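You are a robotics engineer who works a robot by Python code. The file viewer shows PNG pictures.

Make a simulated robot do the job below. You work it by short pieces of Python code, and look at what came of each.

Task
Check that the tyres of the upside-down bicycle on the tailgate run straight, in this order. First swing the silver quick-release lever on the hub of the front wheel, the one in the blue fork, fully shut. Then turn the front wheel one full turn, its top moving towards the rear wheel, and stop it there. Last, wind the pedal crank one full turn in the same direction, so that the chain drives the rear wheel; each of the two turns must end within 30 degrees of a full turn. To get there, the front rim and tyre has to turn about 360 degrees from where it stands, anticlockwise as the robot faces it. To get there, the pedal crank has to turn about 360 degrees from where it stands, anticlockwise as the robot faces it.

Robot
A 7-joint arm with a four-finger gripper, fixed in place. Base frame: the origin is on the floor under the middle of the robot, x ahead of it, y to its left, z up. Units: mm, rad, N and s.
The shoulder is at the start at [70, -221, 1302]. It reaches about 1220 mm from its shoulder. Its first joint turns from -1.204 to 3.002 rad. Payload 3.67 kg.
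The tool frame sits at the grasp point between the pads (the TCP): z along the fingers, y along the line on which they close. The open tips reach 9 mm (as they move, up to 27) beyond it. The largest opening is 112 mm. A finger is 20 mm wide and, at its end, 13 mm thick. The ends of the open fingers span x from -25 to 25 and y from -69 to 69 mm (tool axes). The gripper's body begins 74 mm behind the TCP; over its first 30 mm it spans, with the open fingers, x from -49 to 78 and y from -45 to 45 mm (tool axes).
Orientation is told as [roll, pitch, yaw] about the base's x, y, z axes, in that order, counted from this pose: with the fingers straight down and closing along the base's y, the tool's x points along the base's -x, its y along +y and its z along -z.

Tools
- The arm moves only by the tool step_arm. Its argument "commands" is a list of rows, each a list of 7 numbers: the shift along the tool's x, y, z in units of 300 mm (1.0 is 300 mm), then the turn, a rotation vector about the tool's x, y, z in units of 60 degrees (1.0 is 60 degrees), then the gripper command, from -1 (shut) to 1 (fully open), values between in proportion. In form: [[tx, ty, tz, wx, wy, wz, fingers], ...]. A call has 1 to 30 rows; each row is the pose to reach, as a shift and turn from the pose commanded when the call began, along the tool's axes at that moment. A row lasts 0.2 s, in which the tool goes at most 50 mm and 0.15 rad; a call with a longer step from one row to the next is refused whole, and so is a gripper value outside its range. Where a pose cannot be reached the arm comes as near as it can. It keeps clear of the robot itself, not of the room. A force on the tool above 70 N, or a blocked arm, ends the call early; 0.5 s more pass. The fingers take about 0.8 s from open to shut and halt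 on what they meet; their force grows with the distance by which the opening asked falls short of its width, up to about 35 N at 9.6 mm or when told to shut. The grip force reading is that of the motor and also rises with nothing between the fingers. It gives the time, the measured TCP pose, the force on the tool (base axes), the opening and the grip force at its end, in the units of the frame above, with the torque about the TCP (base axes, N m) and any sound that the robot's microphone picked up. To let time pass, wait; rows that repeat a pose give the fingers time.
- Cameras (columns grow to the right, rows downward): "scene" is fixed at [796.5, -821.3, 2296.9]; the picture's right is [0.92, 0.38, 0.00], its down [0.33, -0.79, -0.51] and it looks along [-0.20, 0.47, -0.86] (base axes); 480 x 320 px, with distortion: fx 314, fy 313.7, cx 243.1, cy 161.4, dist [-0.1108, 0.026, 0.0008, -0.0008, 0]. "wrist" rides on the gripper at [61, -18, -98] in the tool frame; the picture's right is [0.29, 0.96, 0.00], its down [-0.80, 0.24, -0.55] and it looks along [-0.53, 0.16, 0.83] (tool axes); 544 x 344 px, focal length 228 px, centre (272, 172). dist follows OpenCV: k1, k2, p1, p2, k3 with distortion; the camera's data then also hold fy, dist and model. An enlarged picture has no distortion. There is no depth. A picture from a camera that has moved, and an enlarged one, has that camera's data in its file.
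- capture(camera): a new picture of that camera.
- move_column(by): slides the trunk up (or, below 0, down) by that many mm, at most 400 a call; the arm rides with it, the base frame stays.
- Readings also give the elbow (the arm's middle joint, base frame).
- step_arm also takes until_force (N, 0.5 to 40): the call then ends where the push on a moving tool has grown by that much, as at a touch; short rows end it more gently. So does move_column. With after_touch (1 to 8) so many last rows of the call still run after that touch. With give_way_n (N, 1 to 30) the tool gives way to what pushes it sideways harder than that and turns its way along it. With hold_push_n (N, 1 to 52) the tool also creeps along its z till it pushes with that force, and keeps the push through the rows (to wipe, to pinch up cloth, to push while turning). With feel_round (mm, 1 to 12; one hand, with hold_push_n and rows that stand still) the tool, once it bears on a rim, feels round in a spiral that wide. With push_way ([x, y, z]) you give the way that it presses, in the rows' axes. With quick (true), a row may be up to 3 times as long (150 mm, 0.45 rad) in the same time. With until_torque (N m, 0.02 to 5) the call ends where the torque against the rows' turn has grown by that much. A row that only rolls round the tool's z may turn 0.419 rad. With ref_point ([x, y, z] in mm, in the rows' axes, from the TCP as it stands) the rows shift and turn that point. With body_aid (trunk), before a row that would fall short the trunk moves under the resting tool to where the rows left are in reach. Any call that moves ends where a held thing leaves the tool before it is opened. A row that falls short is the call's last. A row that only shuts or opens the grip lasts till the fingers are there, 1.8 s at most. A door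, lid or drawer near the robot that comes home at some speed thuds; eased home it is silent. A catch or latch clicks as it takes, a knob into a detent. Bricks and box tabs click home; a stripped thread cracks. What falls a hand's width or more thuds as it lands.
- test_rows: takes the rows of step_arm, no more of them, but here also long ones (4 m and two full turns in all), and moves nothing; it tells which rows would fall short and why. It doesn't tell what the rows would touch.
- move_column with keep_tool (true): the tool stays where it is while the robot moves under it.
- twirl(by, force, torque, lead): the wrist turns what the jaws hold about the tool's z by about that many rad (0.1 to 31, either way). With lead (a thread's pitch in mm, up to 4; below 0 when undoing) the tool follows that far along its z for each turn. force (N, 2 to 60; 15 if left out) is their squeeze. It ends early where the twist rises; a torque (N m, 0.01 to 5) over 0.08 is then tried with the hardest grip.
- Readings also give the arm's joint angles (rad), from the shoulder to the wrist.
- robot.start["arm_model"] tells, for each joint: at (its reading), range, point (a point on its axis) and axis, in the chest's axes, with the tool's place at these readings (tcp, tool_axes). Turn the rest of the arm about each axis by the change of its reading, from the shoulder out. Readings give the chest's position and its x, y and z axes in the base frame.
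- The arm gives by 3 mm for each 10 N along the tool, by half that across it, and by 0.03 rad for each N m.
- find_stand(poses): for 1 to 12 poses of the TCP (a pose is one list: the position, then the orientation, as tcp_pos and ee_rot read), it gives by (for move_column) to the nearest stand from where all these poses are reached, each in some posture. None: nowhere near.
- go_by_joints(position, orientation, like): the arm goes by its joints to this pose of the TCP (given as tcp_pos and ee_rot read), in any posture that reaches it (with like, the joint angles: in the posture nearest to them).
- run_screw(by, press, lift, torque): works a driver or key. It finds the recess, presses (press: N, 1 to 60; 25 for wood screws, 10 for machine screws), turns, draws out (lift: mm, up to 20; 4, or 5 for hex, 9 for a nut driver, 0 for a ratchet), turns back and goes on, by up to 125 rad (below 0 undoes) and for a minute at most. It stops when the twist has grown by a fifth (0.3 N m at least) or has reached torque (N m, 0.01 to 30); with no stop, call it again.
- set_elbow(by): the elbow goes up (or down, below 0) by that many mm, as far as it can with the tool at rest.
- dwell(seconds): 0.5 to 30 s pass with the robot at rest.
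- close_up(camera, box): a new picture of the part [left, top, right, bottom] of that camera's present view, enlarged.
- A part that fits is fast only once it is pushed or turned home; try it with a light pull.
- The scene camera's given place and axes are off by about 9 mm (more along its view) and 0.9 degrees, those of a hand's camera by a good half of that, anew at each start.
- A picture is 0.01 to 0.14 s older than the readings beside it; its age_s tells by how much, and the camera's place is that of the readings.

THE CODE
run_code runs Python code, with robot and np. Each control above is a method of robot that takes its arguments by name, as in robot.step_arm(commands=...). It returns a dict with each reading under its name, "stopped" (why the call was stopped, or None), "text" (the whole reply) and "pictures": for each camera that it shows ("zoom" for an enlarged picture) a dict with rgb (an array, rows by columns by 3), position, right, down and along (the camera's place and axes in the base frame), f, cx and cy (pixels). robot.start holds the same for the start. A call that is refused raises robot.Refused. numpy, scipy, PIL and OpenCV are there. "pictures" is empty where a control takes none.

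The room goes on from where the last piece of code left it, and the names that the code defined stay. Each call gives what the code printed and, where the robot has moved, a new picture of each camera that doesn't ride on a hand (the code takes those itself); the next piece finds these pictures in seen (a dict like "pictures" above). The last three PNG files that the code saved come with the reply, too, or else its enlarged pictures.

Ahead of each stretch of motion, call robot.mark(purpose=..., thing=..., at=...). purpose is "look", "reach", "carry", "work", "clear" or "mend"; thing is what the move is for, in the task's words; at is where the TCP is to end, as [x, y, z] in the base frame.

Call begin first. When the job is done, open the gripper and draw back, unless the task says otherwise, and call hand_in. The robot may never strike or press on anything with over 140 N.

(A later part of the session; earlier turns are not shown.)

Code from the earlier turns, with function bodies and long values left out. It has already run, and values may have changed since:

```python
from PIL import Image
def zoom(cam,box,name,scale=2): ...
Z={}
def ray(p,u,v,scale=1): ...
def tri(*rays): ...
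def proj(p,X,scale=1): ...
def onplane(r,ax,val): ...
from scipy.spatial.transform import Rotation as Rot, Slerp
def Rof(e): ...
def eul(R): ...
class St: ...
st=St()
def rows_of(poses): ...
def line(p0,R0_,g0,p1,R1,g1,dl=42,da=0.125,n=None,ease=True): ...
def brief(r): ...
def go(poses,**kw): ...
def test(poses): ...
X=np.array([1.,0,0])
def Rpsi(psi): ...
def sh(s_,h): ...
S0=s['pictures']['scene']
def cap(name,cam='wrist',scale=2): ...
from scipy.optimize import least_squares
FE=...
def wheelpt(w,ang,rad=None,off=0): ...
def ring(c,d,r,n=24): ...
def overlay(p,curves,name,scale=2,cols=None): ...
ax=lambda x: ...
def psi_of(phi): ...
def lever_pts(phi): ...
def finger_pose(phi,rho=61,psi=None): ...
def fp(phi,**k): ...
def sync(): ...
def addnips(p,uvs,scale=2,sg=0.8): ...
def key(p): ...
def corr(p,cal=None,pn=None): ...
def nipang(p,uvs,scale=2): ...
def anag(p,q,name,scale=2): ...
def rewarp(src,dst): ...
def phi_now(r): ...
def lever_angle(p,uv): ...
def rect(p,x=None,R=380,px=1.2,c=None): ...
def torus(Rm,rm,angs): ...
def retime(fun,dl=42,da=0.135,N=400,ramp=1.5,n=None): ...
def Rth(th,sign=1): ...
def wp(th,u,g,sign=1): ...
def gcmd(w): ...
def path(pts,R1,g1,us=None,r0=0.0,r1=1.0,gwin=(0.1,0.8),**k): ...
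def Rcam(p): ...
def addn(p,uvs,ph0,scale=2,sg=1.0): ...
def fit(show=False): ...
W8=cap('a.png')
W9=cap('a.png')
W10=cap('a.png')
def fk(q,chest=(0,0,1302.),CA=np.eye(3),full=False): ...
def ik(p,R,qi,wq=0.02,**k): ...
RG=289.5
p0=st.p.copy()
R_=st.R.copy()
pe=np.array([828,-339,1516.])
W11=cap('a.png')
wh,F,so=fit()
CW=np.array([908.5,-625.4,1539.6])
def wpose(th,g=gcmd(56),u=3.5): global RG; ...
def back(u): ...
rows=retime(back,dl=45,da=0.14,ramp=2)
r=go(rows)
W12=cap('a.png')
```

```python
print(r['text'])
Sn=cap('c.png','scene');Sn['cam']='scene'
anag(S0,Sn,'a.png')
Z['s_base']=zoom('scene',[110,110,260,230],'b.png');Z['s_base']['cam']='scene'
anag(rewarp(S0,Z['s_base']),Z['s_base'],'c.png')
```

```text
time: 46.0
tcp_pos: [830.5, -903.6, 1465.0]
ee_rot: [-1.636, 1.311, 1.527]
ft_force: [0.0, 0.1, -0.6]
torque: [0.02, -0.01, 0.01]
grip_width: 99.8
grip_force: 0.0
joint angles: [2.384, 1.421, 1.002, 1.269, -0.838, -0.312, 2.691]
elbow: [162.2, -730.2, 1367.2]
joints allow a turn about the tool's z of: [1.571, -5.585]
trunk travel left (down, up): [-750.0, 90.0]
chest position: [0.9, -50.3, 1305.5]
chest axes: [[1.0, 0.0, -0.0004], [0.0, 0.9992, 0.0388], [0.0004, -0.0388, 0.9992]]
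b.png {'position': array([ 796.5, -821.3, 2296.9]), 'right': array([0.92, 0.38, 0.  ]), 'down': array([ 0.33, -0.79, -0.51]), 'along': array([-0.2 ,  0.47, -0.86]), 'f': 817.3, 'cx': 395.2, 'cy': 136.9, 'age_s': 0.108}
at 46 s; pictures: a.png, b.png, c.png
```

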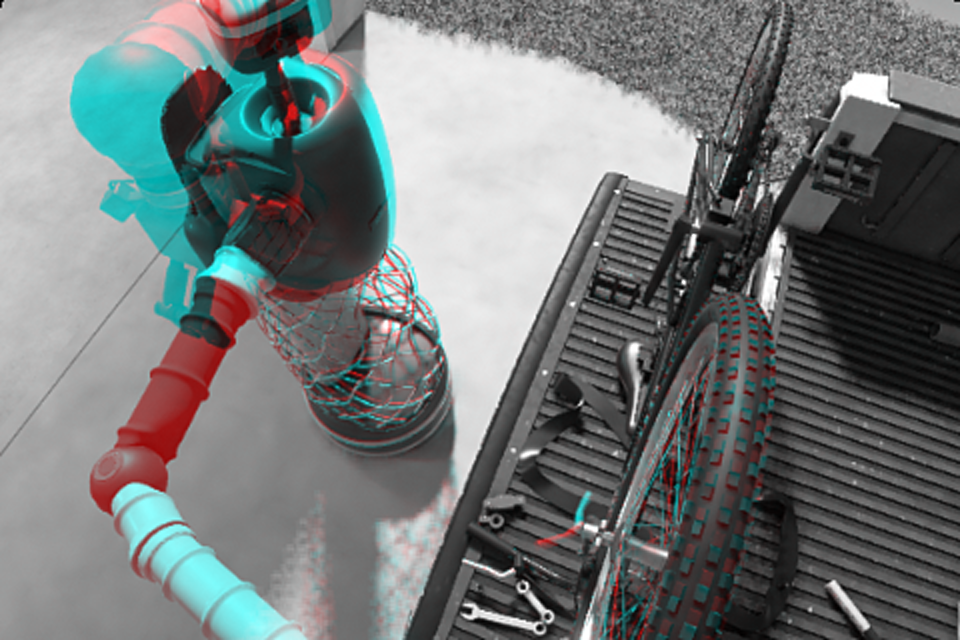

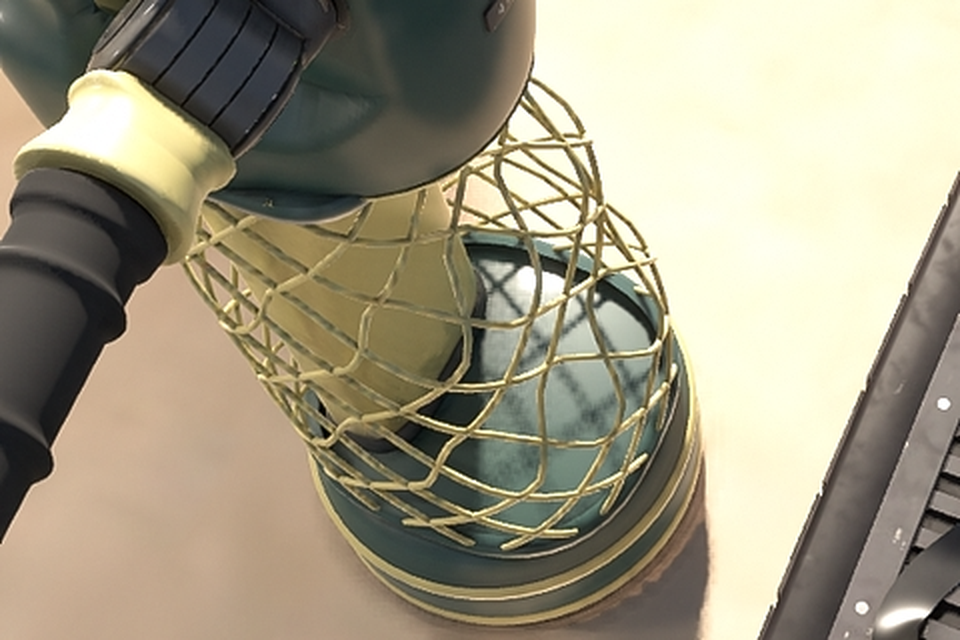

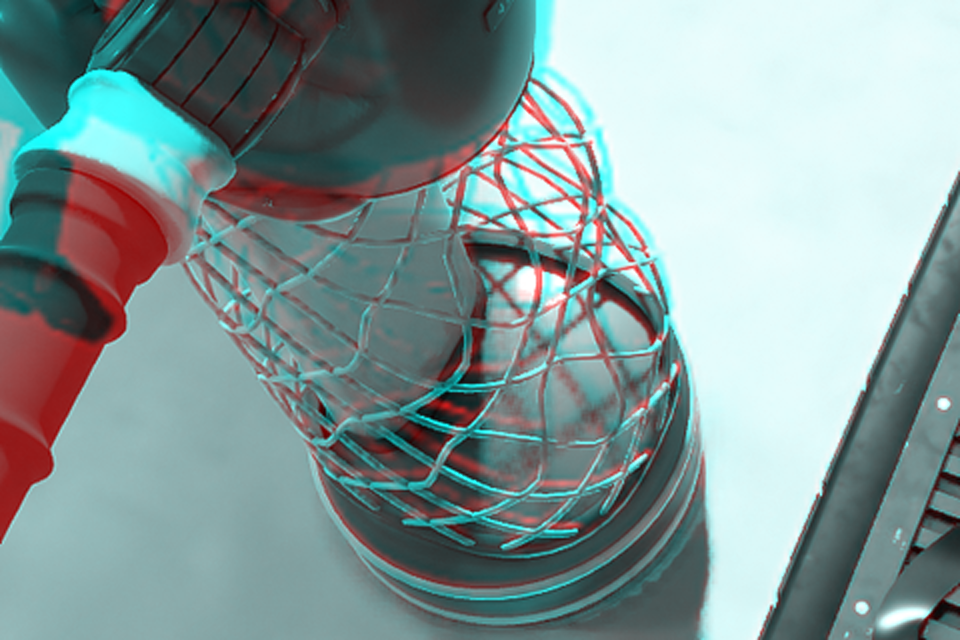

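```python
robot.mark(purpose='mend',thing='front rim and tyre',at=[float(v) for v in st.p])
r=robot.set_elbow(by=270); st.last=r; brief(r); print(r['chest position'],r['text'][:300])
W13=cap('a.png');W13['cam']='wrist'
```

```text
{'stopped': None, 'time': 49.8, 'tcp_pos': [831.5, -897.1, 1467.7], 'ee_rot': [-1.551, 1.309, 1.596], 'ft_force': [0.1, 0.1, 0.4], 'torque': [-0.01, -0.01, 0.04], 'grip_width': 99.8, 'grip_force': 0.0, 'joint angles': [2.817, 0.859, -0.33, 1.234, 1.419, -0.572, 1.234], 'elbow': [207.5, -621.9, 1605.9]}
{'out of reach, approached as far as the arm can': 'row 1'}
[-0.6, -30.7, 1304.1] time: 49.8
tcp_pos: [831.5, -897.1, 1467.7]
ee_rot: [-1.551, 1.309, 1.596]
ft_force: [0.1, 0.1, 0.4]
torque: [-0.01, -0.01, 0.04]
grip_width: 99.8
grip_force: 0.0
joint angles: [2.817, 0.859, -0.33, 1.234, 1.419, -0.572, 1.234]
elbow: [207.5, -621.9, 1605.9]
out of reach, approached as far as the ar
at 50 s; pictures: scene, a.png
```

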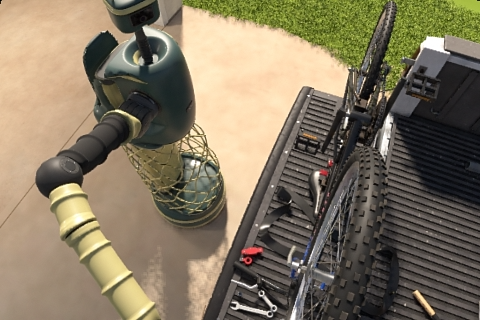

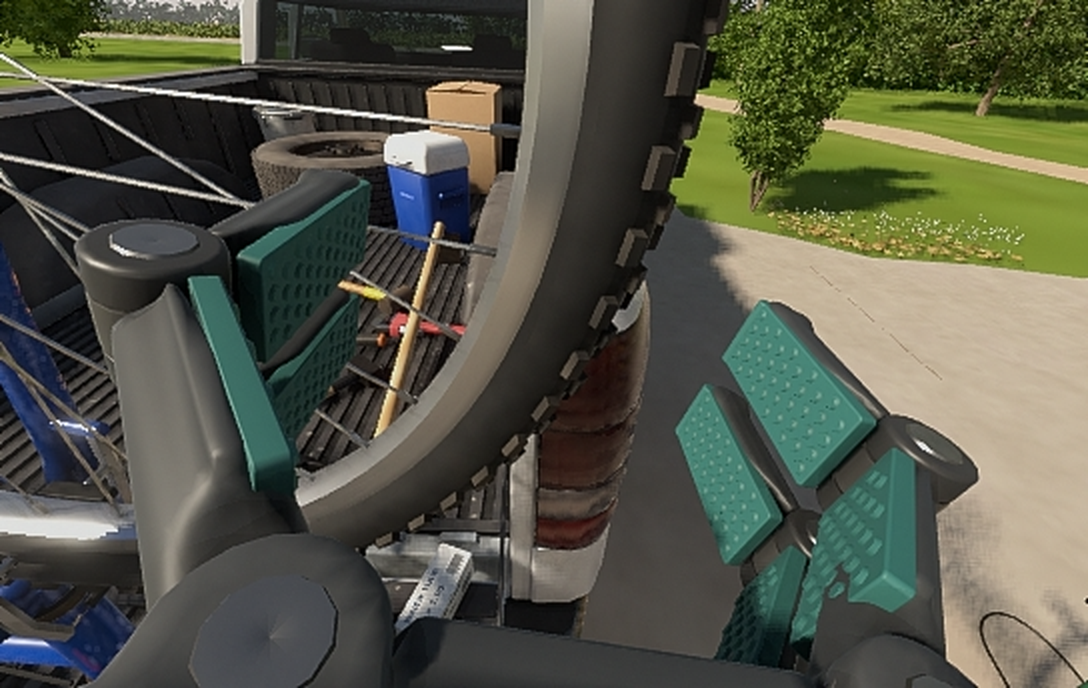

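```python
r=robot.dwell(seconds=1.0); st.last=r; brief(r); print(r['chest position'],st.p)
```

```text
{'stopped': None, 'time': 50.8, 'tcp_pos': [829.8, -903.4, 1464.8], 'ee_rot': [-1.56, 1.303, 1.585], 'ft_force': [0.1, -0.3, -0.3], 'torque': [0.03, -0.03, -0.02], 'grip_width': 99.8, 'grip_force': 0.0, 'joint angles': [2.773, 0.878, -0.33, 1.173, 1.4, -0.609, 1.283], 'elbow': [217.6, -629.7, 1588.9]}
{'mean force': [0.06, -0.17, -0.26]}
[-0.1, -12.9, 1302.6] [ 828.5  -908.42 1463.77]
at 51 s; pictures: scene
```

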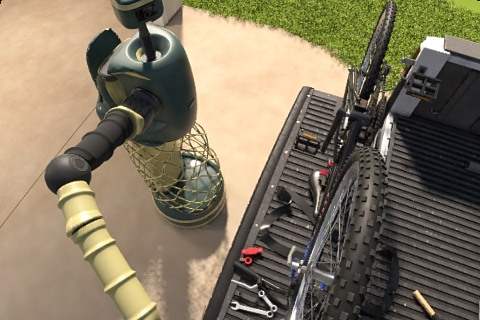

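```python
robot.mark(purpose='reach',thing='front rim and tyre',at=[float(v) for v in wpose(195)[0]])
rows=[wpose(195,gcmd(w),u) for u,w in [(48,100),(36,100),(23,98),(12,95),(5.5,92),(3.5,88),(3.5,74),(3.5,56),(3.5,56),(3.5,56),(3.5,56)]]
r=go(rows); print(st.p,r['chest position'],np.hypot(*(np.array(r['tcp_pos'])-CW)[1:]))
W14=cap('a.png');W14['cam']='wrist'
Z['s_14']=zoom('scene',[255,225,345,285],'b.png');Z['s_14']['cam']='scene'
anag(Z['s_12'],Z['s_14'],'b.png')
```

```text
{'stopped': None, 'time': 53.8, 'tcp_pos': [880.5, -907.3, 1464.3], 'ee_rot': [-1.545, 1.32, 1.599], 'ft_force': [-1.9, -1.0, 0.0], 'torque': [-0.26, -0.31, 0.26], 'grip_width': 61.3, 'grip_force': 16.6, 'joint angles': [2.635, 0.845, -0.237, 1.066, 1.4, -0.6, 1.323], 'elbow': [264.3, -616.5, 1579.1]}
{'mean force': [-0.7, -0.81, -0.27], "joints allow a turn about the tool's z of": [1.571, -5.411]}
[ 880.   -908.42 1463.77] [0.6, -27.8, 1303.5] 291.78365272920956
b.png {'position': array([ 796.5, -821.3, 2296.9]), 'right': array([0.92, 0.38, 0.  ]), 'down': array([ 0.33, -0.79, -0.51]), 'along': array([-0.2 ,  0.47, -0.86]), 'f': 1585.5, 'cx': -55.3, 'cy': -322.8, 'age_s': 0.124}
at 54 s; pictures: scene, a.png, b.png
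```

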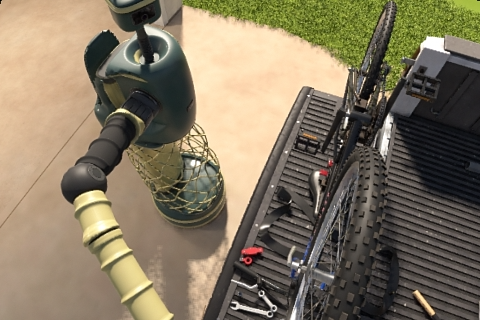

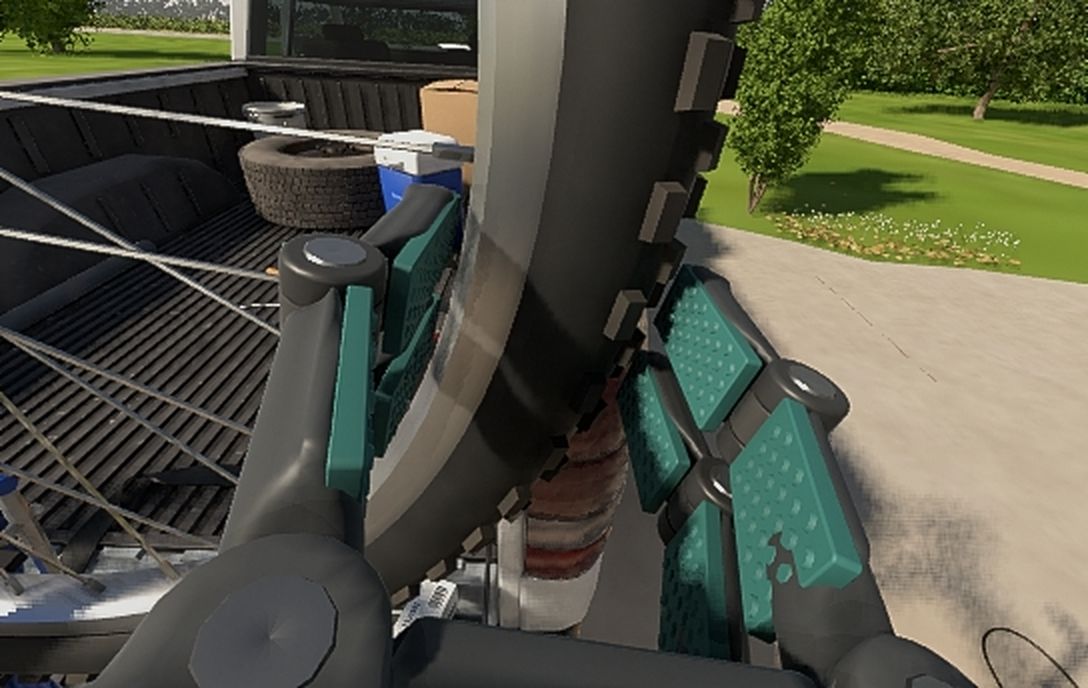

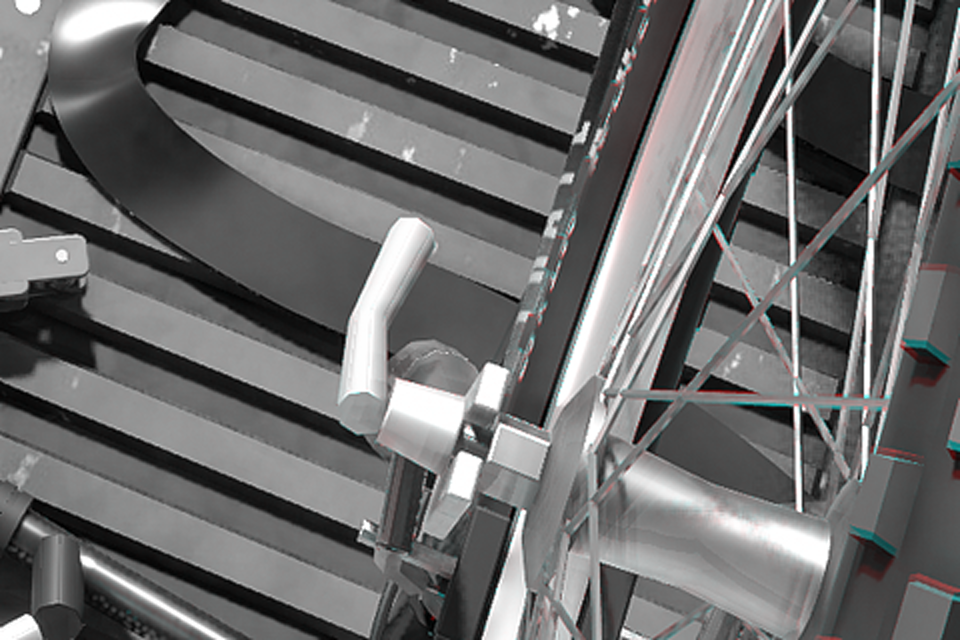

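```python
robot.mark(purpose='work',thing='front rim and tyre',at=[float(v) for v in wpose(12.5)[0]])
rows=retime(lambda u:wpose(195-182.5*u),dl=38,da=0.125,ramp=4,n=30); print(len(rows))
r=go(rows); print(st.p,r['chest position'],np.hypot(*(np.array(r['tcp_pos'])-CW)[1:]))
W15=cap('a.png');W15['cam']='wrist'
anag(W14,W15,'b.png')
Z['s_15']=zoom('scene',[245,235,335,295],'c.png');Z['s_15']['cam']='scene'
anag(Z['s_2'],Z['s_15'],'c.png')
```

```text
30
{'stopped': None, 'time': 60.4, 'tcp_pos': [879.6, -344.1, 1602.2], 'ee_rot': [1.579, -1.357, -1.586], 'ft_force': [3.3, -11.3, -1.6], 'torque': [-0.27, 0.24, -0.21], 'grip_width': 60.2, 'grip_force': 15.1, 'joint angles': [2.82, -0.216, -0.438, 1.824, 2.571, -0.67, -2.119], 'elbow': [262.1, -123.0, 1776.5]}
{"joints allow a turn about the tool's z of": [5.76, -0.175]}
[ 880.   -343.25 1602.15] [0.6, -2.3, 1301.7] 288.18127975286666
c.png {'position': array([ 796.5, -821.3, 2296.9]), 'right': array([0.92, 0.38, 0.  ]), 'down': array([ 0.33, -0.79, -0.51]), 'along': array([-0.2 ,  0.47, -0.86]), 'f': 1581.0, 'cx': -3.5, 'cy': -373.1, 'age_s': 0.132}
at 60 s; pictures: scene, a.png, b.png, c.png
```

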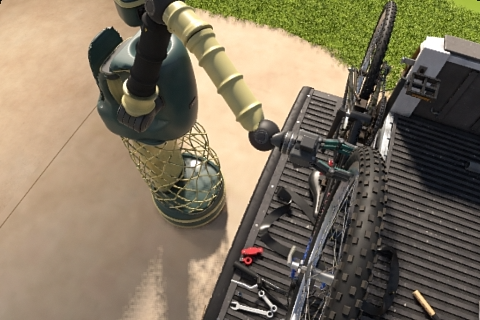

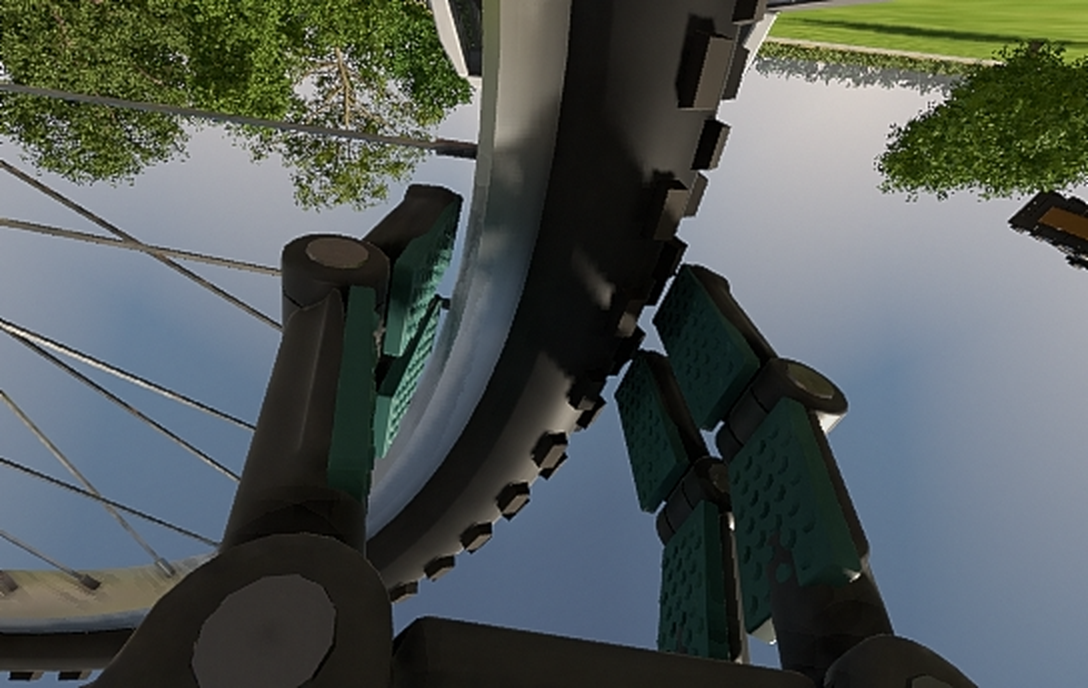

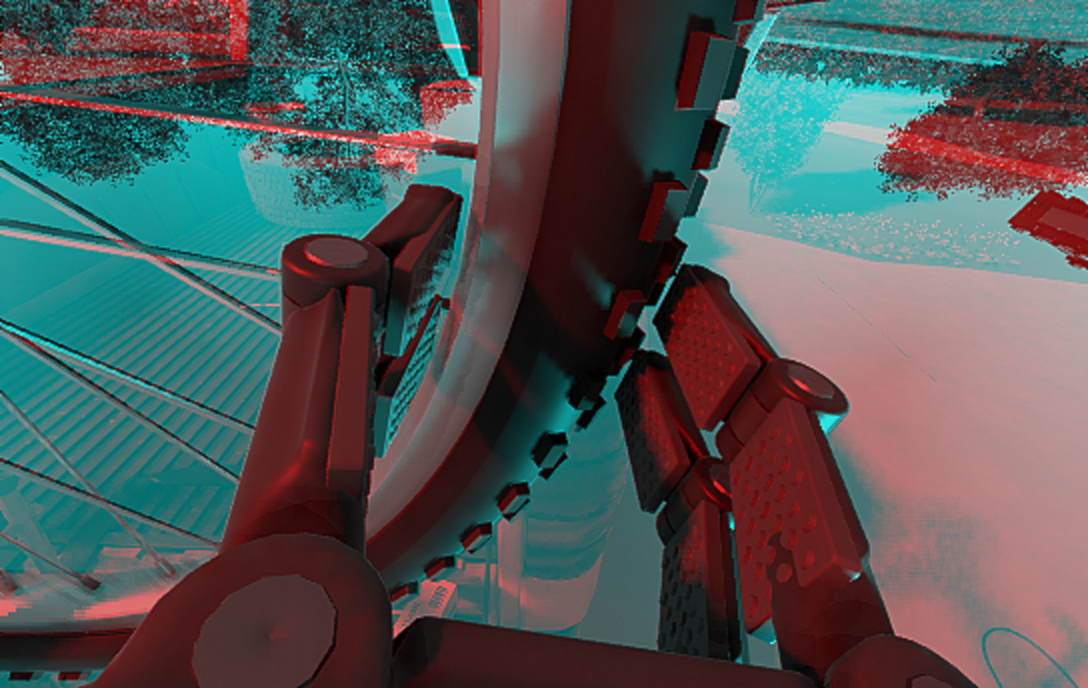

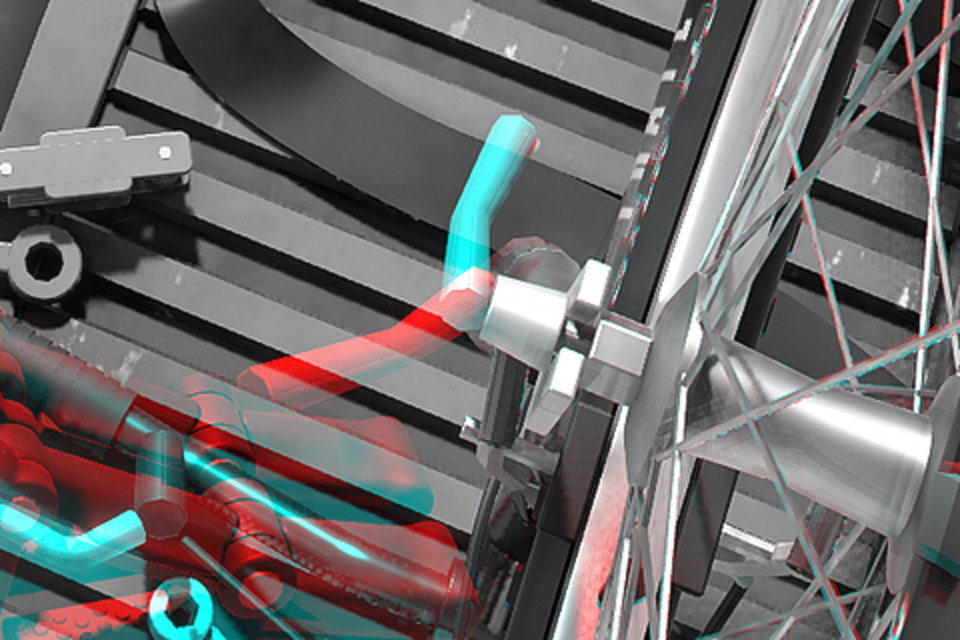

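```python
Z['w15_c']=zoom('wrist',[484,85,544,140],'a.png');Z['w15_c']['cam']='wrist'
Z['s_ped']=zoom('scene',[288,100,358,160],'b.png');Z['s_ped']['cam']='scene'
Z['s_fped']=zoom('scene',[385,62,450,112],'c.png');Z['s_fped']['cam']='scene'
c2=corr(Z['s_crank2']); w10=corr(Z['w10_c'])
print('refl far',tri(ray(c2,820,297,2),ray(w10,575,330,2)))
print('refl near',tri(ray(c2,719,272,2),ray(w10,662,439,2)))
print('crank end',tri(ray(c2,672,178,2),ray(w10,778,612,2)))
```

```text
a.png {'position': array([ 781.3, -347.5, 1539.7]), 'right': array([ 0.  ,  1.  , -0.08]), 'down': array([-0.56,  0.07,  0.83]), 'along': array([0.83, 0.04, 0.55]), 'f': 1424.9, 'cx': -1157.2, 'cy': 544.1, 'age_s': 0.13}
b.png {'position': array([ 796.5, -821.3, 2296.9]), 'right': array([0.92, 0.38, 0.  ]), 'down': array([ 0.33, -0.79, -0.51]), 'along': array([-0.2 ,  0.47, -0.86]), 'f': 1638.1, 'cx': -183.5, 'cy': 327.3, 'age_s': 0.132}
c.png {'position': array([ 796.5, -821.3, 2296.9]), 'right': array([0.92, 0.38, 0.  ]), 'down': array([ 0.33, -0.79, -0.51]), 'along': array([-0.2 ,  0.47, -0.86]), 'f': 1825.1, 'cx': -823.5, 'cy': 615.7, 'age_s': 0.132}
refl far (array([1078.7 ,  -22.25, 1601.05]), [2.0, 2.0])
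refl near (array([1025.84,  -24.14, 1601.25]), [2.0, 2.0])
crank end (array([ 986.75,   12.98, 1623.31]), [2.2, 2.2])
at 60 s; pictures: a.png, b.png, c.png
```

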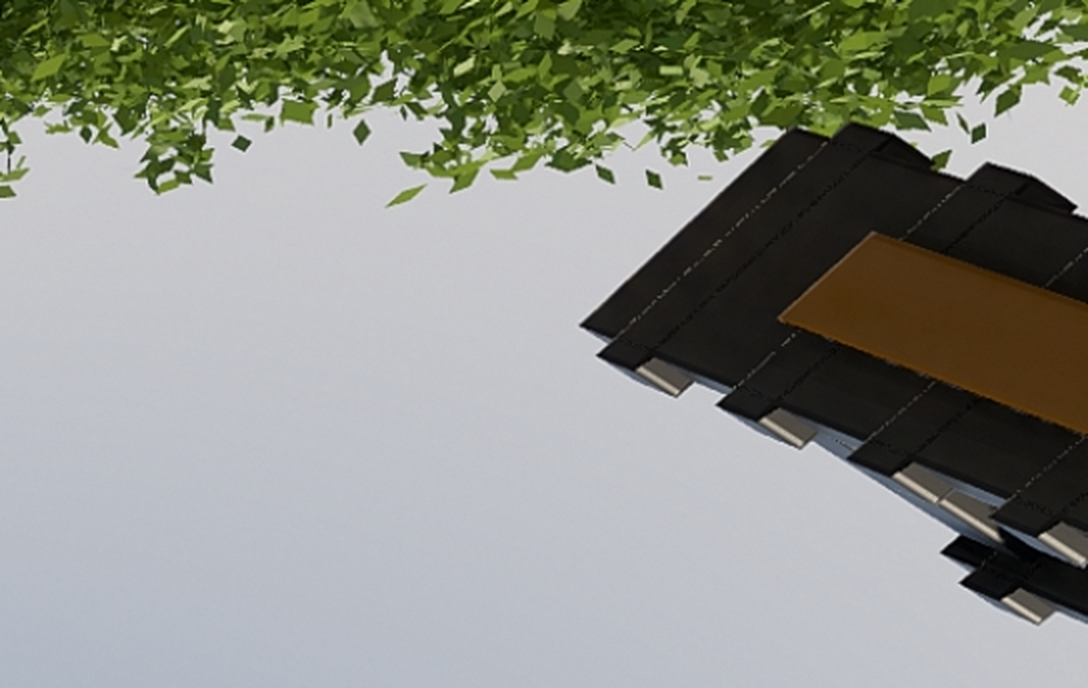

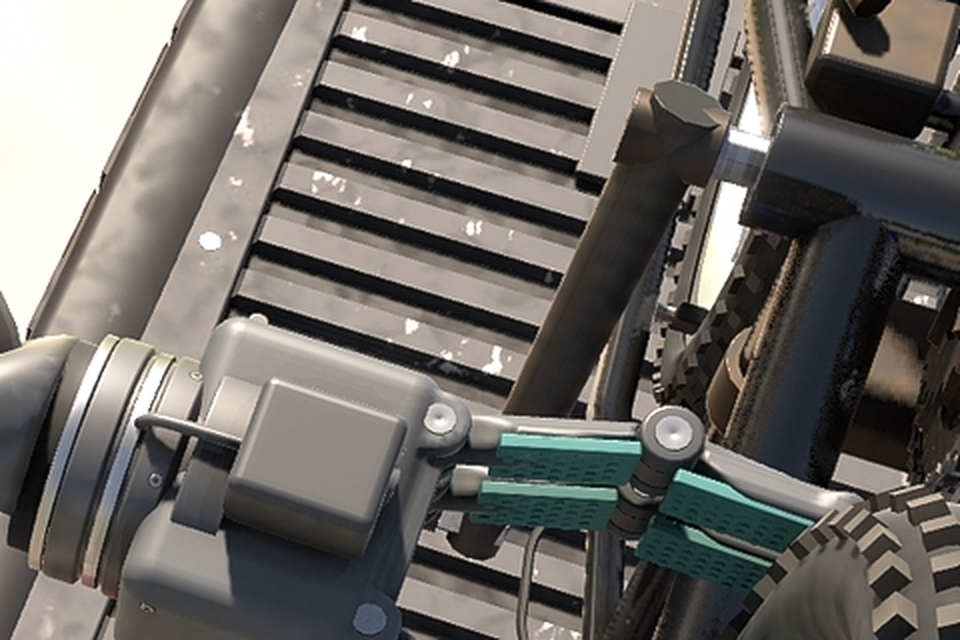

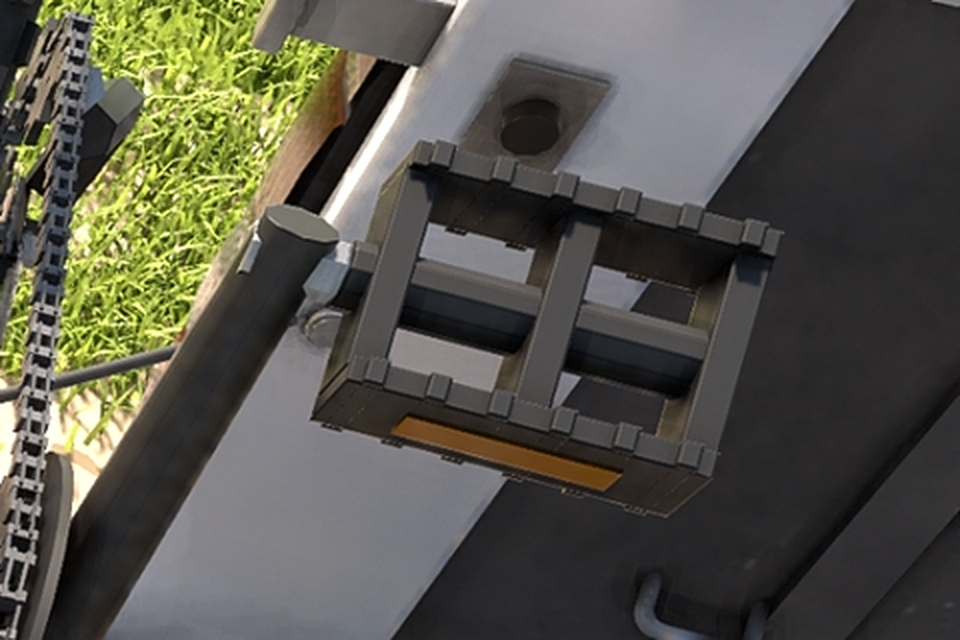

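```python
sf=corr(Z['s_fped']); w15=corr(Z['w15_c']); w11=corr(Z['w11_c']); sp_=corr(Z['s_ped'])
FE['rf_top']=[(Z['s_fped'],622,474),(Z['w15_c'],780,320),(Z['w10_c'],562,338)]
FE['rf_bot']=[(Z['s_fped'],606,491),(Z['w15_c'],873,233),(Z['w10_c'],588,323)]
FE['rn_top']=[(Z['s_fped'],406,416),(Z['w10_c'],645,446)]
FE['rn_bot']=[(Z['s_fped'],392,433),(Z['w10_c'],679,432)]
wh,F,so=fit(True)
sf=corr(Z['s_fped']); w10=corr(Z['w10_c']); w11=corr(Z['w11_c']); sp_=corr(Z['s_ped']); c2=corr(Z['s_crank2'])
zt=F['rf_top'][2]+7
for n,uv in [('front-out top',(718,452)),('front-in top',(350,378)),('back-out top',(783,232)),('back-in top',(418,142))]: print(n,onplane(ray(sf,*uv,2),2,zt))
ring10=[(995,0),(905,100),(850,175),(818,245),(806,305),(820,375),(860,435),(925,478)]
ring11=[(905,0),(820,62),(765,122),(735,185),(722,250),(733,305),(770,355),(815,382)]
def rres(x):
    o=[]
    for p,L in((w10,ring10),(w11,ring11)):
        for uv in L: q=onplane(ray(p,*uv,2),0,x[0]); o.append(np.hypot(q[1]-x[1],q[2]-x[2])-x[3])
    o.append((x[0]-968)/3)
    for uv,xx in [((735,155),860)]:
        o_,d_=ray(sp_,*uv,2); n_=np.cross(d_,X); n_/=np.linalg.norm(n_); o.append((np.array([xx,x[1],x[2]])-o_)@n_)
    return o
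so2=least_squares(rres,[968,-30,1450,100]); print(so2.x,so2.fun)
```

```text
wrist [-1.8  -4.98  2.18 -0.29  0.04 -0.42] [0.87 1.12 1.5  0.18 0.11 0.18] 
scene [-3.26  2.24 -1.57  0.17  0.02  0.42] [4.7  3.85 5.11 0.25 0.35 0.24] 
wheel [ 910.22 -624.99 1539.03   -0.04   -0.03  261.92    0.09] [1.56 0.74 0.8  0.16 0.12 0.8  0.22] rms 0.5877044311024641
[ 372.9 -610.9 1886.6] [ 0.39  0.12  0.02 -0.06  0.01  0.02] -0.0
[ 583.5 -747.7 1628.3] [-0.53 -0.21  1.23 -0.04 -0.02 -0.  ] 0.0
[ 641.5 -637.6 1530.2] [ 0.22 -0.46 -0.04  0.11  0.11  0.03] 3.48
[ 701.3 -707.2 1584.3] [-0.28 -0.47 -0.78  0.05 -0.16 -0.06] 0.17
[ 712.5 -887.1 1630.9] [ 0.72 -0.18 -0.23  0.02 -0.02  0.04] -1.77
[ 729.9 -361.5 1457.7] [-0.17  0.78  0.26 -0.05  0.1  -0.08] 1.78
[ 781.3 -347.5 1539.7] [-0.12 -0.47  0.01  0.08 -0.02 -0.11] -0.0
[ 784.6 -358.5 1462.2] [ 0.    0.5  -0.1  -0.13  0.01  0.07] -0.0
tip [ 791.5  -674.07 1581.55] [1.36 0.77 0.77]
pr+ [ 852.69 -610.76 1551.02] [1.55 0.94 0.88]
pr- [ 853.23 -641.82 1550.98] [1.72 0.96 1.31]
bend [ 819.25 -645.54 1556.76] [1.65 0.94 1.3 ]
handle [2202.71 -557.94 1002.15] [56.68  6.81 23.73]
redlight [877.65  15.65 943.27] [ 6.34  9.01 14.21]
capout [ 835.3  -627.58 1540.8 ] [1.68 0.96 1.33]
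capin [ 851.27 -626.08 1538.88] [1.73 0.97 1.35]
root [ 833.78 -621.05 1534.36] [1.74 1.   1.42]
rf_top [1079.72  -23.22 1607.26] [3.43 3.74 2.09]
rf_bot [1080.09  -19.65 1597.95] [3.46 3.81 2.07]
rn_top [1027.74  -24.58 1607.73] [3.12 3.8  2.13]
rn_bot [1027.69  -20.17 1598.25] [3.12 3.84 2.08]
front-out top [1098.36  -14.9  1614.26]
front-in top [1010.52  -23.41 1614.26]
back-out top [1108.63   71.85 1614.26]
back-in top [1017.19   70.79 1614.26]
[ 967.67  -45.6  1459.56   91.47] [ 4.72  2.81  2.34  1.2   0.12 -1.59 -0.89  2.18 -5.65 -1.7   0.26 -1.07
 -1.97 -2.58 -0.84  2.68 -0.11 -2.09]
at 60 s; pictures: none, as the robot has not moved
```

```python
BB=np.array([908.5,-45.6,1459.6]); LC=168.; A0=250.4
def Ry(ang):  # tool z along +x, tool y at this angle from +y toward +z
    return Rth(ang)[0]
def cpos(A,x): return np.array([x,BB[1]+LC*np.cos(np.radians(A)),BB[2]+LC*np.sin(np.radians(A))])
for ang in (-12,168):
    L=[(np.array([820,-345,1602.]),st.R,0),(np.array([720,-280,1520.]),Ry(5 if ang<0 else 60),0),(np.array([660,-170,1380.]),Ry(ang if ang<0 else 120),0),(cpos(A0,660),Ry(ang),0),(cpos(A0,745),Ry(ang),0)]
    L+=[(cpos(A,745),Ry(ang),0) for A in np.linspace(A0-20,A0-360,18)]
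    test(L)
qn=np.array(r['joint angles'])
for qi in ([2.3,0.3,0,2.2,0,1.1,0.7],[2.3,0.9,0.8,2.2,0.9,1.0,0],[2.3,0.9,0.8,2.2,-2.3,-1.0,1.2]):
    q=np.array(qi,float); print(qi)
    for A in [A0]+list(np.linspace(A0,A0-360,9)):
        q,e=ik(cpos(A,745),Ry(-12),q); print('  ',round(A),q,round(e,1),fk(q,full=True)[2][3])
```

```text
would fall short: row 2, 3, 4, 5, 6, 7, 8, 9, 10, 11, 12, 13, 14, 15, 16, 17, 18, 19, 20, 21, 22, 23 (row 2: the arm would meet the robot's body; short by 91.0 mm and 0.07 rad; another posture of the arm reaches the last pose; with body_aid the robot looks for a place from which the rows are in reach)
would fall short: row 2, 3, 4, 5, 6, 7, 8, 9, 10, 11, 12, 13, 14, 15, 16, 17, 18, 19, 20, 21, 22, 23 (row 2: the arm would meet the robot's body; short by 94.0 mm and 0.541 rad; another posture of the arm reaches the last pose; with body_aid the robot looks for a place from which the rows are in reach)
[2.3, 0.3, 0, 2.2, 0, 1.1, 0.7]
   250 [ 2.58  0.14  0.38  2.32  0.25  1.33 -0.59] 0.0 [ 372.9  -280.92 1722.06]
   250 [ 2.58  0.14  0.38  2.32  0.25  1.33 -0.59] 0.0 [ 372.89 -280.91 1722.07]
   205 [ 2.8   0.29  0.22  2.33  0.13  1.09 -0.61] 0.0 [ 270.07 -361.1  1762.6 ]
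   160 [ 2.92  0.58  0.43  2.24  0.39  0.91 -1.11] 0.0 [ 201.05 -491.6  1727.88]
   115 [ 2.92  0.49  0.65  2.11  0.7   0.9  -1.31] 0.0 [ 202.58 -447.57 1752.42]
   70 [ 2.86  0.28  0.77  2.01  0.84  0.98 -1.27] 0.0 [ 235.12 -337.76 1782.55]
   25 [ 2.75  0.09  0.83  2.    0.82  1.12 -1.11] 0.0 [ 292.01 -239.87 1773.37]
   -20 [ 2.61 -0.    0.78  2.08  0.68  1.28 -0.9 ] 0.0 [ 357.75 -193.31 1735.88]
   -65 [ 2.5   0.04  0.62  2.21  0.47  1.39 -0.73] 0.0 [ 403.62 -221.57 1702.61]
   -110 [ 2.55  0.21  0.42  2.32  0.24  1.34 -0.67] 0.0 [ 381.14 -312.41 1710.19]
[2.3, 0.9, 0.8, 2.2, 0.9, 1.0, 0]
   250 [ 2.21  0.64  0.85  2.32  0.14  1.46 -1.23] 0.0 [ 432.07 -507.96 1543.32]
   250 [ 2.21  0.64  0.85  2.32  0.14  1.46 -1.23] 0.0 [ 432.09 -507.94 1543.32]
   205 [ 2.37  0.9   0.86  2.33  0.2   1.22 -1.43] 0.0 [ 326.4  -611.93 1532.41]
   160 [ 2.52  0.93  0.98  2.24  0.48  1.11 -1.62] 0.0 [ 282.89 -618.   1564.19]
   115 [ 2.58  0.73  1.09  2.11  0.69  1.15 -1.66] 0.0 [ 302.4  -544.44 1638.3 ]
   70 [ 2.55  0.48  1.15  2.01  0.75  1.25 -1.56] 0.0 [ 348.29 -431.95 1689.05]
   25 [ 2.45  0.28  1.14  2.    0.69  1.38 -1.39] 0.0 [ 404.79 -334.39 1685.18]
   -20 [ 2.32  0.21  1.05  2.08  0.54  1.5  -1.22] 0.0 [ 457.68 -300.53 1641.31]
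   -65 [ 2.24  0.32  0.89  2.21  0.34  1.55 -1.11] 0.0 [ 477.83 -355.22 1597.6 ]
   -110 [ 2.3   0.57  0.75  2.32  0.16  1.44 -1.13] 0.0 [ 424.75 -479.57 1583.05]
[2.3, 0.9, 0.8, 2.2, -2.3, -1.0, 1.2]
   250 [ 2.67 -0.16  0.23  2.31 -2.81 -1.24  2.86] 7.3 [ 333.63 -131.48 1742.82]
   250 [ 2.69 -0.23  0.19  2.31 -2.81 -1.22  2.93] 7.1 [ 324.49  -96.7  1739.75]
   205 [ 2.43  0.87  0.84  2.32 -2.81 -1.21  1.7 ] 15.6 [ 320.6  -600.75 1556.28]
   160 [ 2.56  0.91  0.93  2.24 -2.67 -1.1   1.55] 0.0 [ 276.87 -612.83 1576.52]
   115 [ 2.61  0.72  1.04  2.11 -2.45 -1.13  1.51] 0.0 [ 293.42 -538.81 1649.57]
   70 [ 2.58  0.47  1.11  2.01 -2.38 -1.23  1.6 ] 0.0 [ 337.81 -425.83 1699.59]
   25 [ 2.48  0.27  1.11  2.   -2.43 -1.36  1.77] 0.0 [ 394.46 -327.6  1695.87]
   -20 [ 2.35  0.2   1.02  2.08 -2.58 -1.48  1.96] 0.0 [ 448.87 -292.11 1652.94]
   -65 [ 2.27  0.29  0.86  2.21 -2.79 -1.53  2.07] 0.0 [ 471.69 -344.3  1610.49]
   -110 [ 2.68 -0.18  0.22  2.31 -2.81 -1.23  2.89] 7.2 [ 330.01 -117.66 1741.94]
at 60 s; pictures: scene
```

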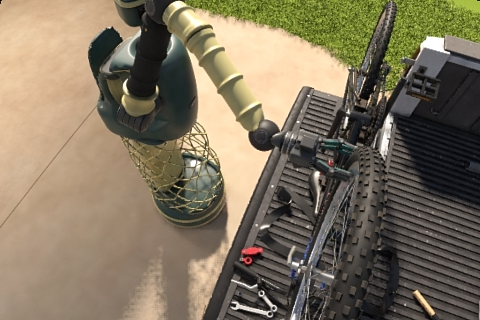

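```python
HP=np.array([[x,y,z] for x in(-25,25) for y in(-55,55) for z in (20,-20)]+[[x,y,z] for x in(-49,78) for y in(-45,45) for z in(-74,-130)],float)
def boxd(p,lo,hi): return np.linalg.norm(np.maximum(0,np.maximum(np.array(lo)-p,p-np.array(hi))),axis=-1)
def clear(p,R):
    h=p+HP@R.T
    return min(boxd(h,[718,-125,1262],[815,-78,1343]).min(),999),boxd(h,[815,-120,1280],[850,-25,1480]).min(),(880-h[:,0]).min()
for pB in ([815,-345,1602.],[780,-345,1602.]):
  pB=np.array(pB); qB,e=ik(pB,st.R,qn); print('B',qB,e)
  for pS,ang,qi in [([650,-101,1303],-12,[2.5,0.4,0.5,2.4,0.1,1.4,-0.9]),([650,-101,1303],168,[2.5,0.4,0.5,2.4,0.1,1.4,2.2]),([660,-130,1400],-12,[2.7,0.3,0.3,2.4,0.1,1.2,-0.7]),([660,-130,1400],-12,[2.7,0.0,-0.1,2.4,0.1,1.2,-0.2])]:
    pS=np.array(pS,float); qS,e=ik(pS,Ry(ang),np.array(qi)); print(pS,ang,qS,round(e,1),fk(qS,full=True)[2][3])
    for u in np.linspace(0,1,8):
        p_,R_=fk(qB+(qS-qB)*u); print('    ',p_.round(),R_[:,2],np.round(clear(p_,R_)))
```

```text
B [ 2.91 -0.24 -0.46  1.97  2.53 -0.73 -2.1 ] 0.0042277940727601
[ 650. -101. 1303.] -12 [ 2.53  0.29  0.56  2.46  0.34  1.53 -0.79] 23.6 [ 384.13 -353.13 1696.5 ]
     [ 815. -345. 1602.] [1. 0. 0.] [250. 188.  45.]
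     [ 805. -316. 1414.] [ 0.89 -0.02 -0.46] [136. 137.  39.]
     [ 755. -296. 1279.] [ 0.66 -0.11 -0.74] [110. 130.  83.]
     [ 706. -285. 1204.] [ 0.52 -0.26 -0.82] [ 90. 143. 132.]
     [ 685. -269. 1176.] [ 0.54 -0.39 -0.75] [ 74. 149. 156.]
     [ 688. -229. 1186.] [ 0.71 -0.39 -0.58] [ 54. 149. 155.]
     [ 692. -164. 1229.] [ 0.91 -0.25 -0.33] [ 40. 107. 154.]
     [ 670.  -94. 1303.] [ 1.   -0.05 -0.  ] [ 35. 122. 187.]
[ 650. -101. 1303.] 168 [2.53 0.3  0.56 2.46 0.34 1.53 2.35] 23.6 [ 384.23 -353.34 1696.35]
     [ 815. -345. 1602.] [1. 0. 0.] [250. 188.  45.]
     [ 805. -316. 1414.] [ 0.89 -0.02 -0.46] [130. 138.  31.]
     [ 755. -296. 1279.] [ 0.66 -0.11 -0.74] [ 73. 127.  67.]
     [ 706. -285. 1204.] [ 0.52 -0.26 -0.82] [ 60. 127. 116.]
     [ 685. -269. 1176.] [ 0.54 -0.39 -0.75] [ 51. 129. 133.]
     [ 688. -229. 1186.] [ 0.71 -0.39 -0.58] [ 31. 122. 138.]
     [ 692. -164. 1229.] [ 0.91 -0.25 -0.33] [ 57. 112. 155.]
     [ 670.  -94. 1303.] [ 1.   -0.05 -0.  ] [ 35. 122. 187.]
[ 660. -130. 1400.] -12 [ 2.86  0.28  0.42  2.46  0.37  1.19 -0.74] 10.6 [ 241.12 -350.92 1777.03]
     [ 815. -345. 1602.] [1. 0. 0.] [250. 188.  45.]
     [ 800. -320. 1458.] [ 0.92  0.   -0.39] [157. 140.  47.]
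     [ 757. -301. 1352.] [ 0.76 -0.06 -0.65] [117. 132.  82.]
     [ 715. -291. 1292.] [ 0.64 -0.17 -0.75] [108. 136. 122.]
     [ 693. -279. 1273.] [ 0.64 -0.28 -0.71] [ 94. 139. 146.]
     [ 690. -251. 1288.] [ 0.76 -0.31 -0.57] [ 67. 119. 151.]
     [ 690. -198. 1333.] [ 0.92 -0.22 -0.33] [ 19.  94. 156.]
     [ 669. -128. 1403.] [ 1.   -0.01 -0.01] [ 37. 125. 190.]
[ 660. -130. 1400.] -12 [ 2.92  0.14  0.34  2.46  0.35  1.14 -0.57] 10.6 [ 218.4  -283.76 1797.86]
     [ 815. -345. 1602.] [1. 0. 0.] [250. 188.  45.]
     [ 798. -320. 1468.] [ 0.92 -0.   -0.38] [161. 140.  49.]
     [ 756. -304. 1369.] [ 0.77 -0.08 -0.63] [122. 135.  82.]
     [ 715. -298. 1313.] [ 0.66 -0.21 -0.72] [114. 144. 120.]
     [ 692. -290. 1295.] [ 0.66 -0.33 -0.68] [106. 148. 143.]
     [ 689. -263. 1309.] [ 0.77 -0.36 -0.53] [ 79. 128. 149.]
     [ 689. -208. 1347.] [ 0.92 -0.25 -0.3 ] [ 30.  96. 155.]
     [ 669. -128. 1402.] [ 1.   -0.01 -0.01] [ 37. 125. 190.]
B [ 2.92 -0.34 -0.55  2.04  2.48 -0.82 -1.98] 0.016135797739552017
[ 650. -101. 1303.] -12 [ 2.53  0.29  0.56  2.46  0.34  1.53 -0.79] 23.6 [ 384.13 -353.13 1696.5 ]
     [ 780. -345. 1602.] [1. 0. 0.] [250. 199.  80.]
     [ 776. -327. 1408.] [ 0.88 -0.04 -0.47] [146. 150.  66.]
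     [ 729. -311. 1270.] [ 0.64 -0.14 -0.75] [124. 151. 106.]
     [ 684. -299. 1193.] [ 0.49 -0.29 -0.82] [108. 167. 154.]
     [ 667. -279. 1165.] [ 0.52 -0.4  -0.75] [ 90. 170. 174.]
     [ 677. -235. 1175.] [ 0.7  -0.39 -0.59] [ 69. 163. 167.]
     [ 687. -165. 1221.] [ 0.91 -0.25 -0.35] [ 50. 117. 160.]
     [ 670.  -94. 1303.] [ 1.   -0.05 -0.  ] [ 35. 122. 187.]
[ 650. -101. 1303.] 168 [2.53 0.3  0.56 2.46 0.34 1.53 2.35] 23.6 [ 384.23 -353.34 1696.35]
     [ 780. -345. 1602.] [1. 0. 0.] [250. 199.  80.]
     [ 776. -327. 1408.] [ 0.88 -0.04 -0.47] [136. 151.  59.]
     [ 729. -310. 1270.] [ 0.64 -0.14 -0.75] [ 89. 152.  92.]
     [ 684. -299. 1193.] [ 0.49 -0.29 -0.82] [ 79. 151. 138.]
     [ 667. -279. 1165.] [ 0.52 -0.4  -0.75] [ 68. 150. 151.]
     [ 677. -235. 1175.] [ 0.7  -0.39 -0.59] [ 42. 134. 149.]
     [ 687. -165. 1221.] [ 0.91 -0.25 -0.35] [ 61. 117. 159.]
     [ 670.  -94. 1303.] [ 1.   -0.05 -0.  ] [ 35. 122. 187.]
[ 660. -130. 1400.] -12 [ 2.86  0.28  0.42  2.46  0.37  1.19 -0.74] 10.6 [ 241.12 -350.92 1777.03]
     [ 780. -345. 1602.] [1. 0. 0.] [250. 199.  80.]
     [ 770. -330. 1451.] [ 0.91 -0.02 -0.4 ] [165. 154.  74.]
     [ 731. -315. 1341.] [ 0.74 -0.09 -0.67] [129. 155. 105.]
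     [ 693. -304. 1279.] [ 0.61 -0.19 -0.77] [125. 158. 143.]
     [ 675. -289. 1260.] [ 0.61 -0.3  -0.73] [108. 160. 162.]
     [ 679. -257. 1276.] [ 0.74 -0.32 -0.59] [ 76. 132. 162.]
     [ 686. -200. 1325.] [ 0.91 -0.22 -0.34] [ 21.  99. 161.]
     [ 669. -128. 1403.] [ 1.   -0.01 -0.01] [ 37. 125. 190.]
[ 660. -130. 1400.] -12 [ 2.92  0.14  0.34  2.46  0.35  1.14 -0.57] 10.6 [ 218.4  -283.76 1797.86]
     [ 780. -345. 1602.] [1. 0. 0.] [250. 199.  80.]
     [ 768. -330. 1461.] [ 0.92 -0.03 -0.39] [169. 153.  77.]
     [ 730. -318. 1359.] [ 0.76 -0.11 -0.65] [133. 158. 106.]
     [ 692. -311. 1301.] [ 0.63 -0.23 -0.74] [131. 166. 141.]
     [ 675. -301. 1283.] [ 0.63 -0.35 -0.69] [119. 167. 160.]
     [ 678. -271. 1298.] [ 0.75 -0.37 -0.54] [ 89. 141. 159.]
     [ 685. -211. 1340.] [ 0.92 -0.26 -0.31] [ 33. 102. 159.]
     [ 669. -128. 1402.] [ 1.   -0.01 -0.01] [ 37. 125. 190.]
at 60 s; pictures: none, as the robot has not moved
```

```python
im=Image.fromarray(Z['s_crank2']['rgb']); im.crop((15,225,135,315)).resize((1080,810),Image.LANCZOS).save('b.png')
def pedal(c,gam,x0=720,x1=810,hl=35,ht=13):
    g=np.radians(gam); l=np.array([0,np.cos(g),np.sin(g)]); n=np.array([0,-np.sin(g),np.cos(g)])
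    pt=lambda x,i,j:np.array([x,c[1],c[2]])+i*hl*l+j*ht*n
    o=[np.array([pt(x,1,1),pt(x,1,-1),pt(x,-1,-1),pt(x,-1,1),pt(x,1,1)]) for x in(x0,x1)]
    return o+[np.array([pt(x0,i,j),pt(x1,i,j)]) for i in(1,-1) for j in(1,-1)]
overlay(Z['s_crank2'],pedal(cpos(A0,0),78)+pedal(cpos(A0-180,0),23,1009,1099)+[np.array([[820,BB[1],BB[2]],[990,BB[1],BB[2]]])],'a.png',cols=[(255,255,0)])
p0=st.p.copy(); R_=st.R.copy()
def pitch(R,deg): return Rot.from_rotvec([0,np.radians(deg),0]).as_matrix()@R
ret=[(p0+[0,-2,0],R_,gcmd(60)),(p0+[0,-3,0],R_,gcmd(70)),(p0+[0,-3,0],R_,gcmd(86)),(p0+[-4,-3,0],R_,gcmd(92)),(p0+[-22,-3,0],R_,gcmd(92)),(p0+[-48,-3,-2],R_,gcmd(92)),(p0+[-74,-3,-14],pitch(R_,3),gcmd(86)),(p0+[-92,-3,-36],pitch(R_,8),gcmd(78)),(p0+[-100,-3,-52],pitch(R_,12),gcmd(72))]
test(ret)
```

```text
every row is in reach
at 60 s; pictures: scene, b.png, a.png
```

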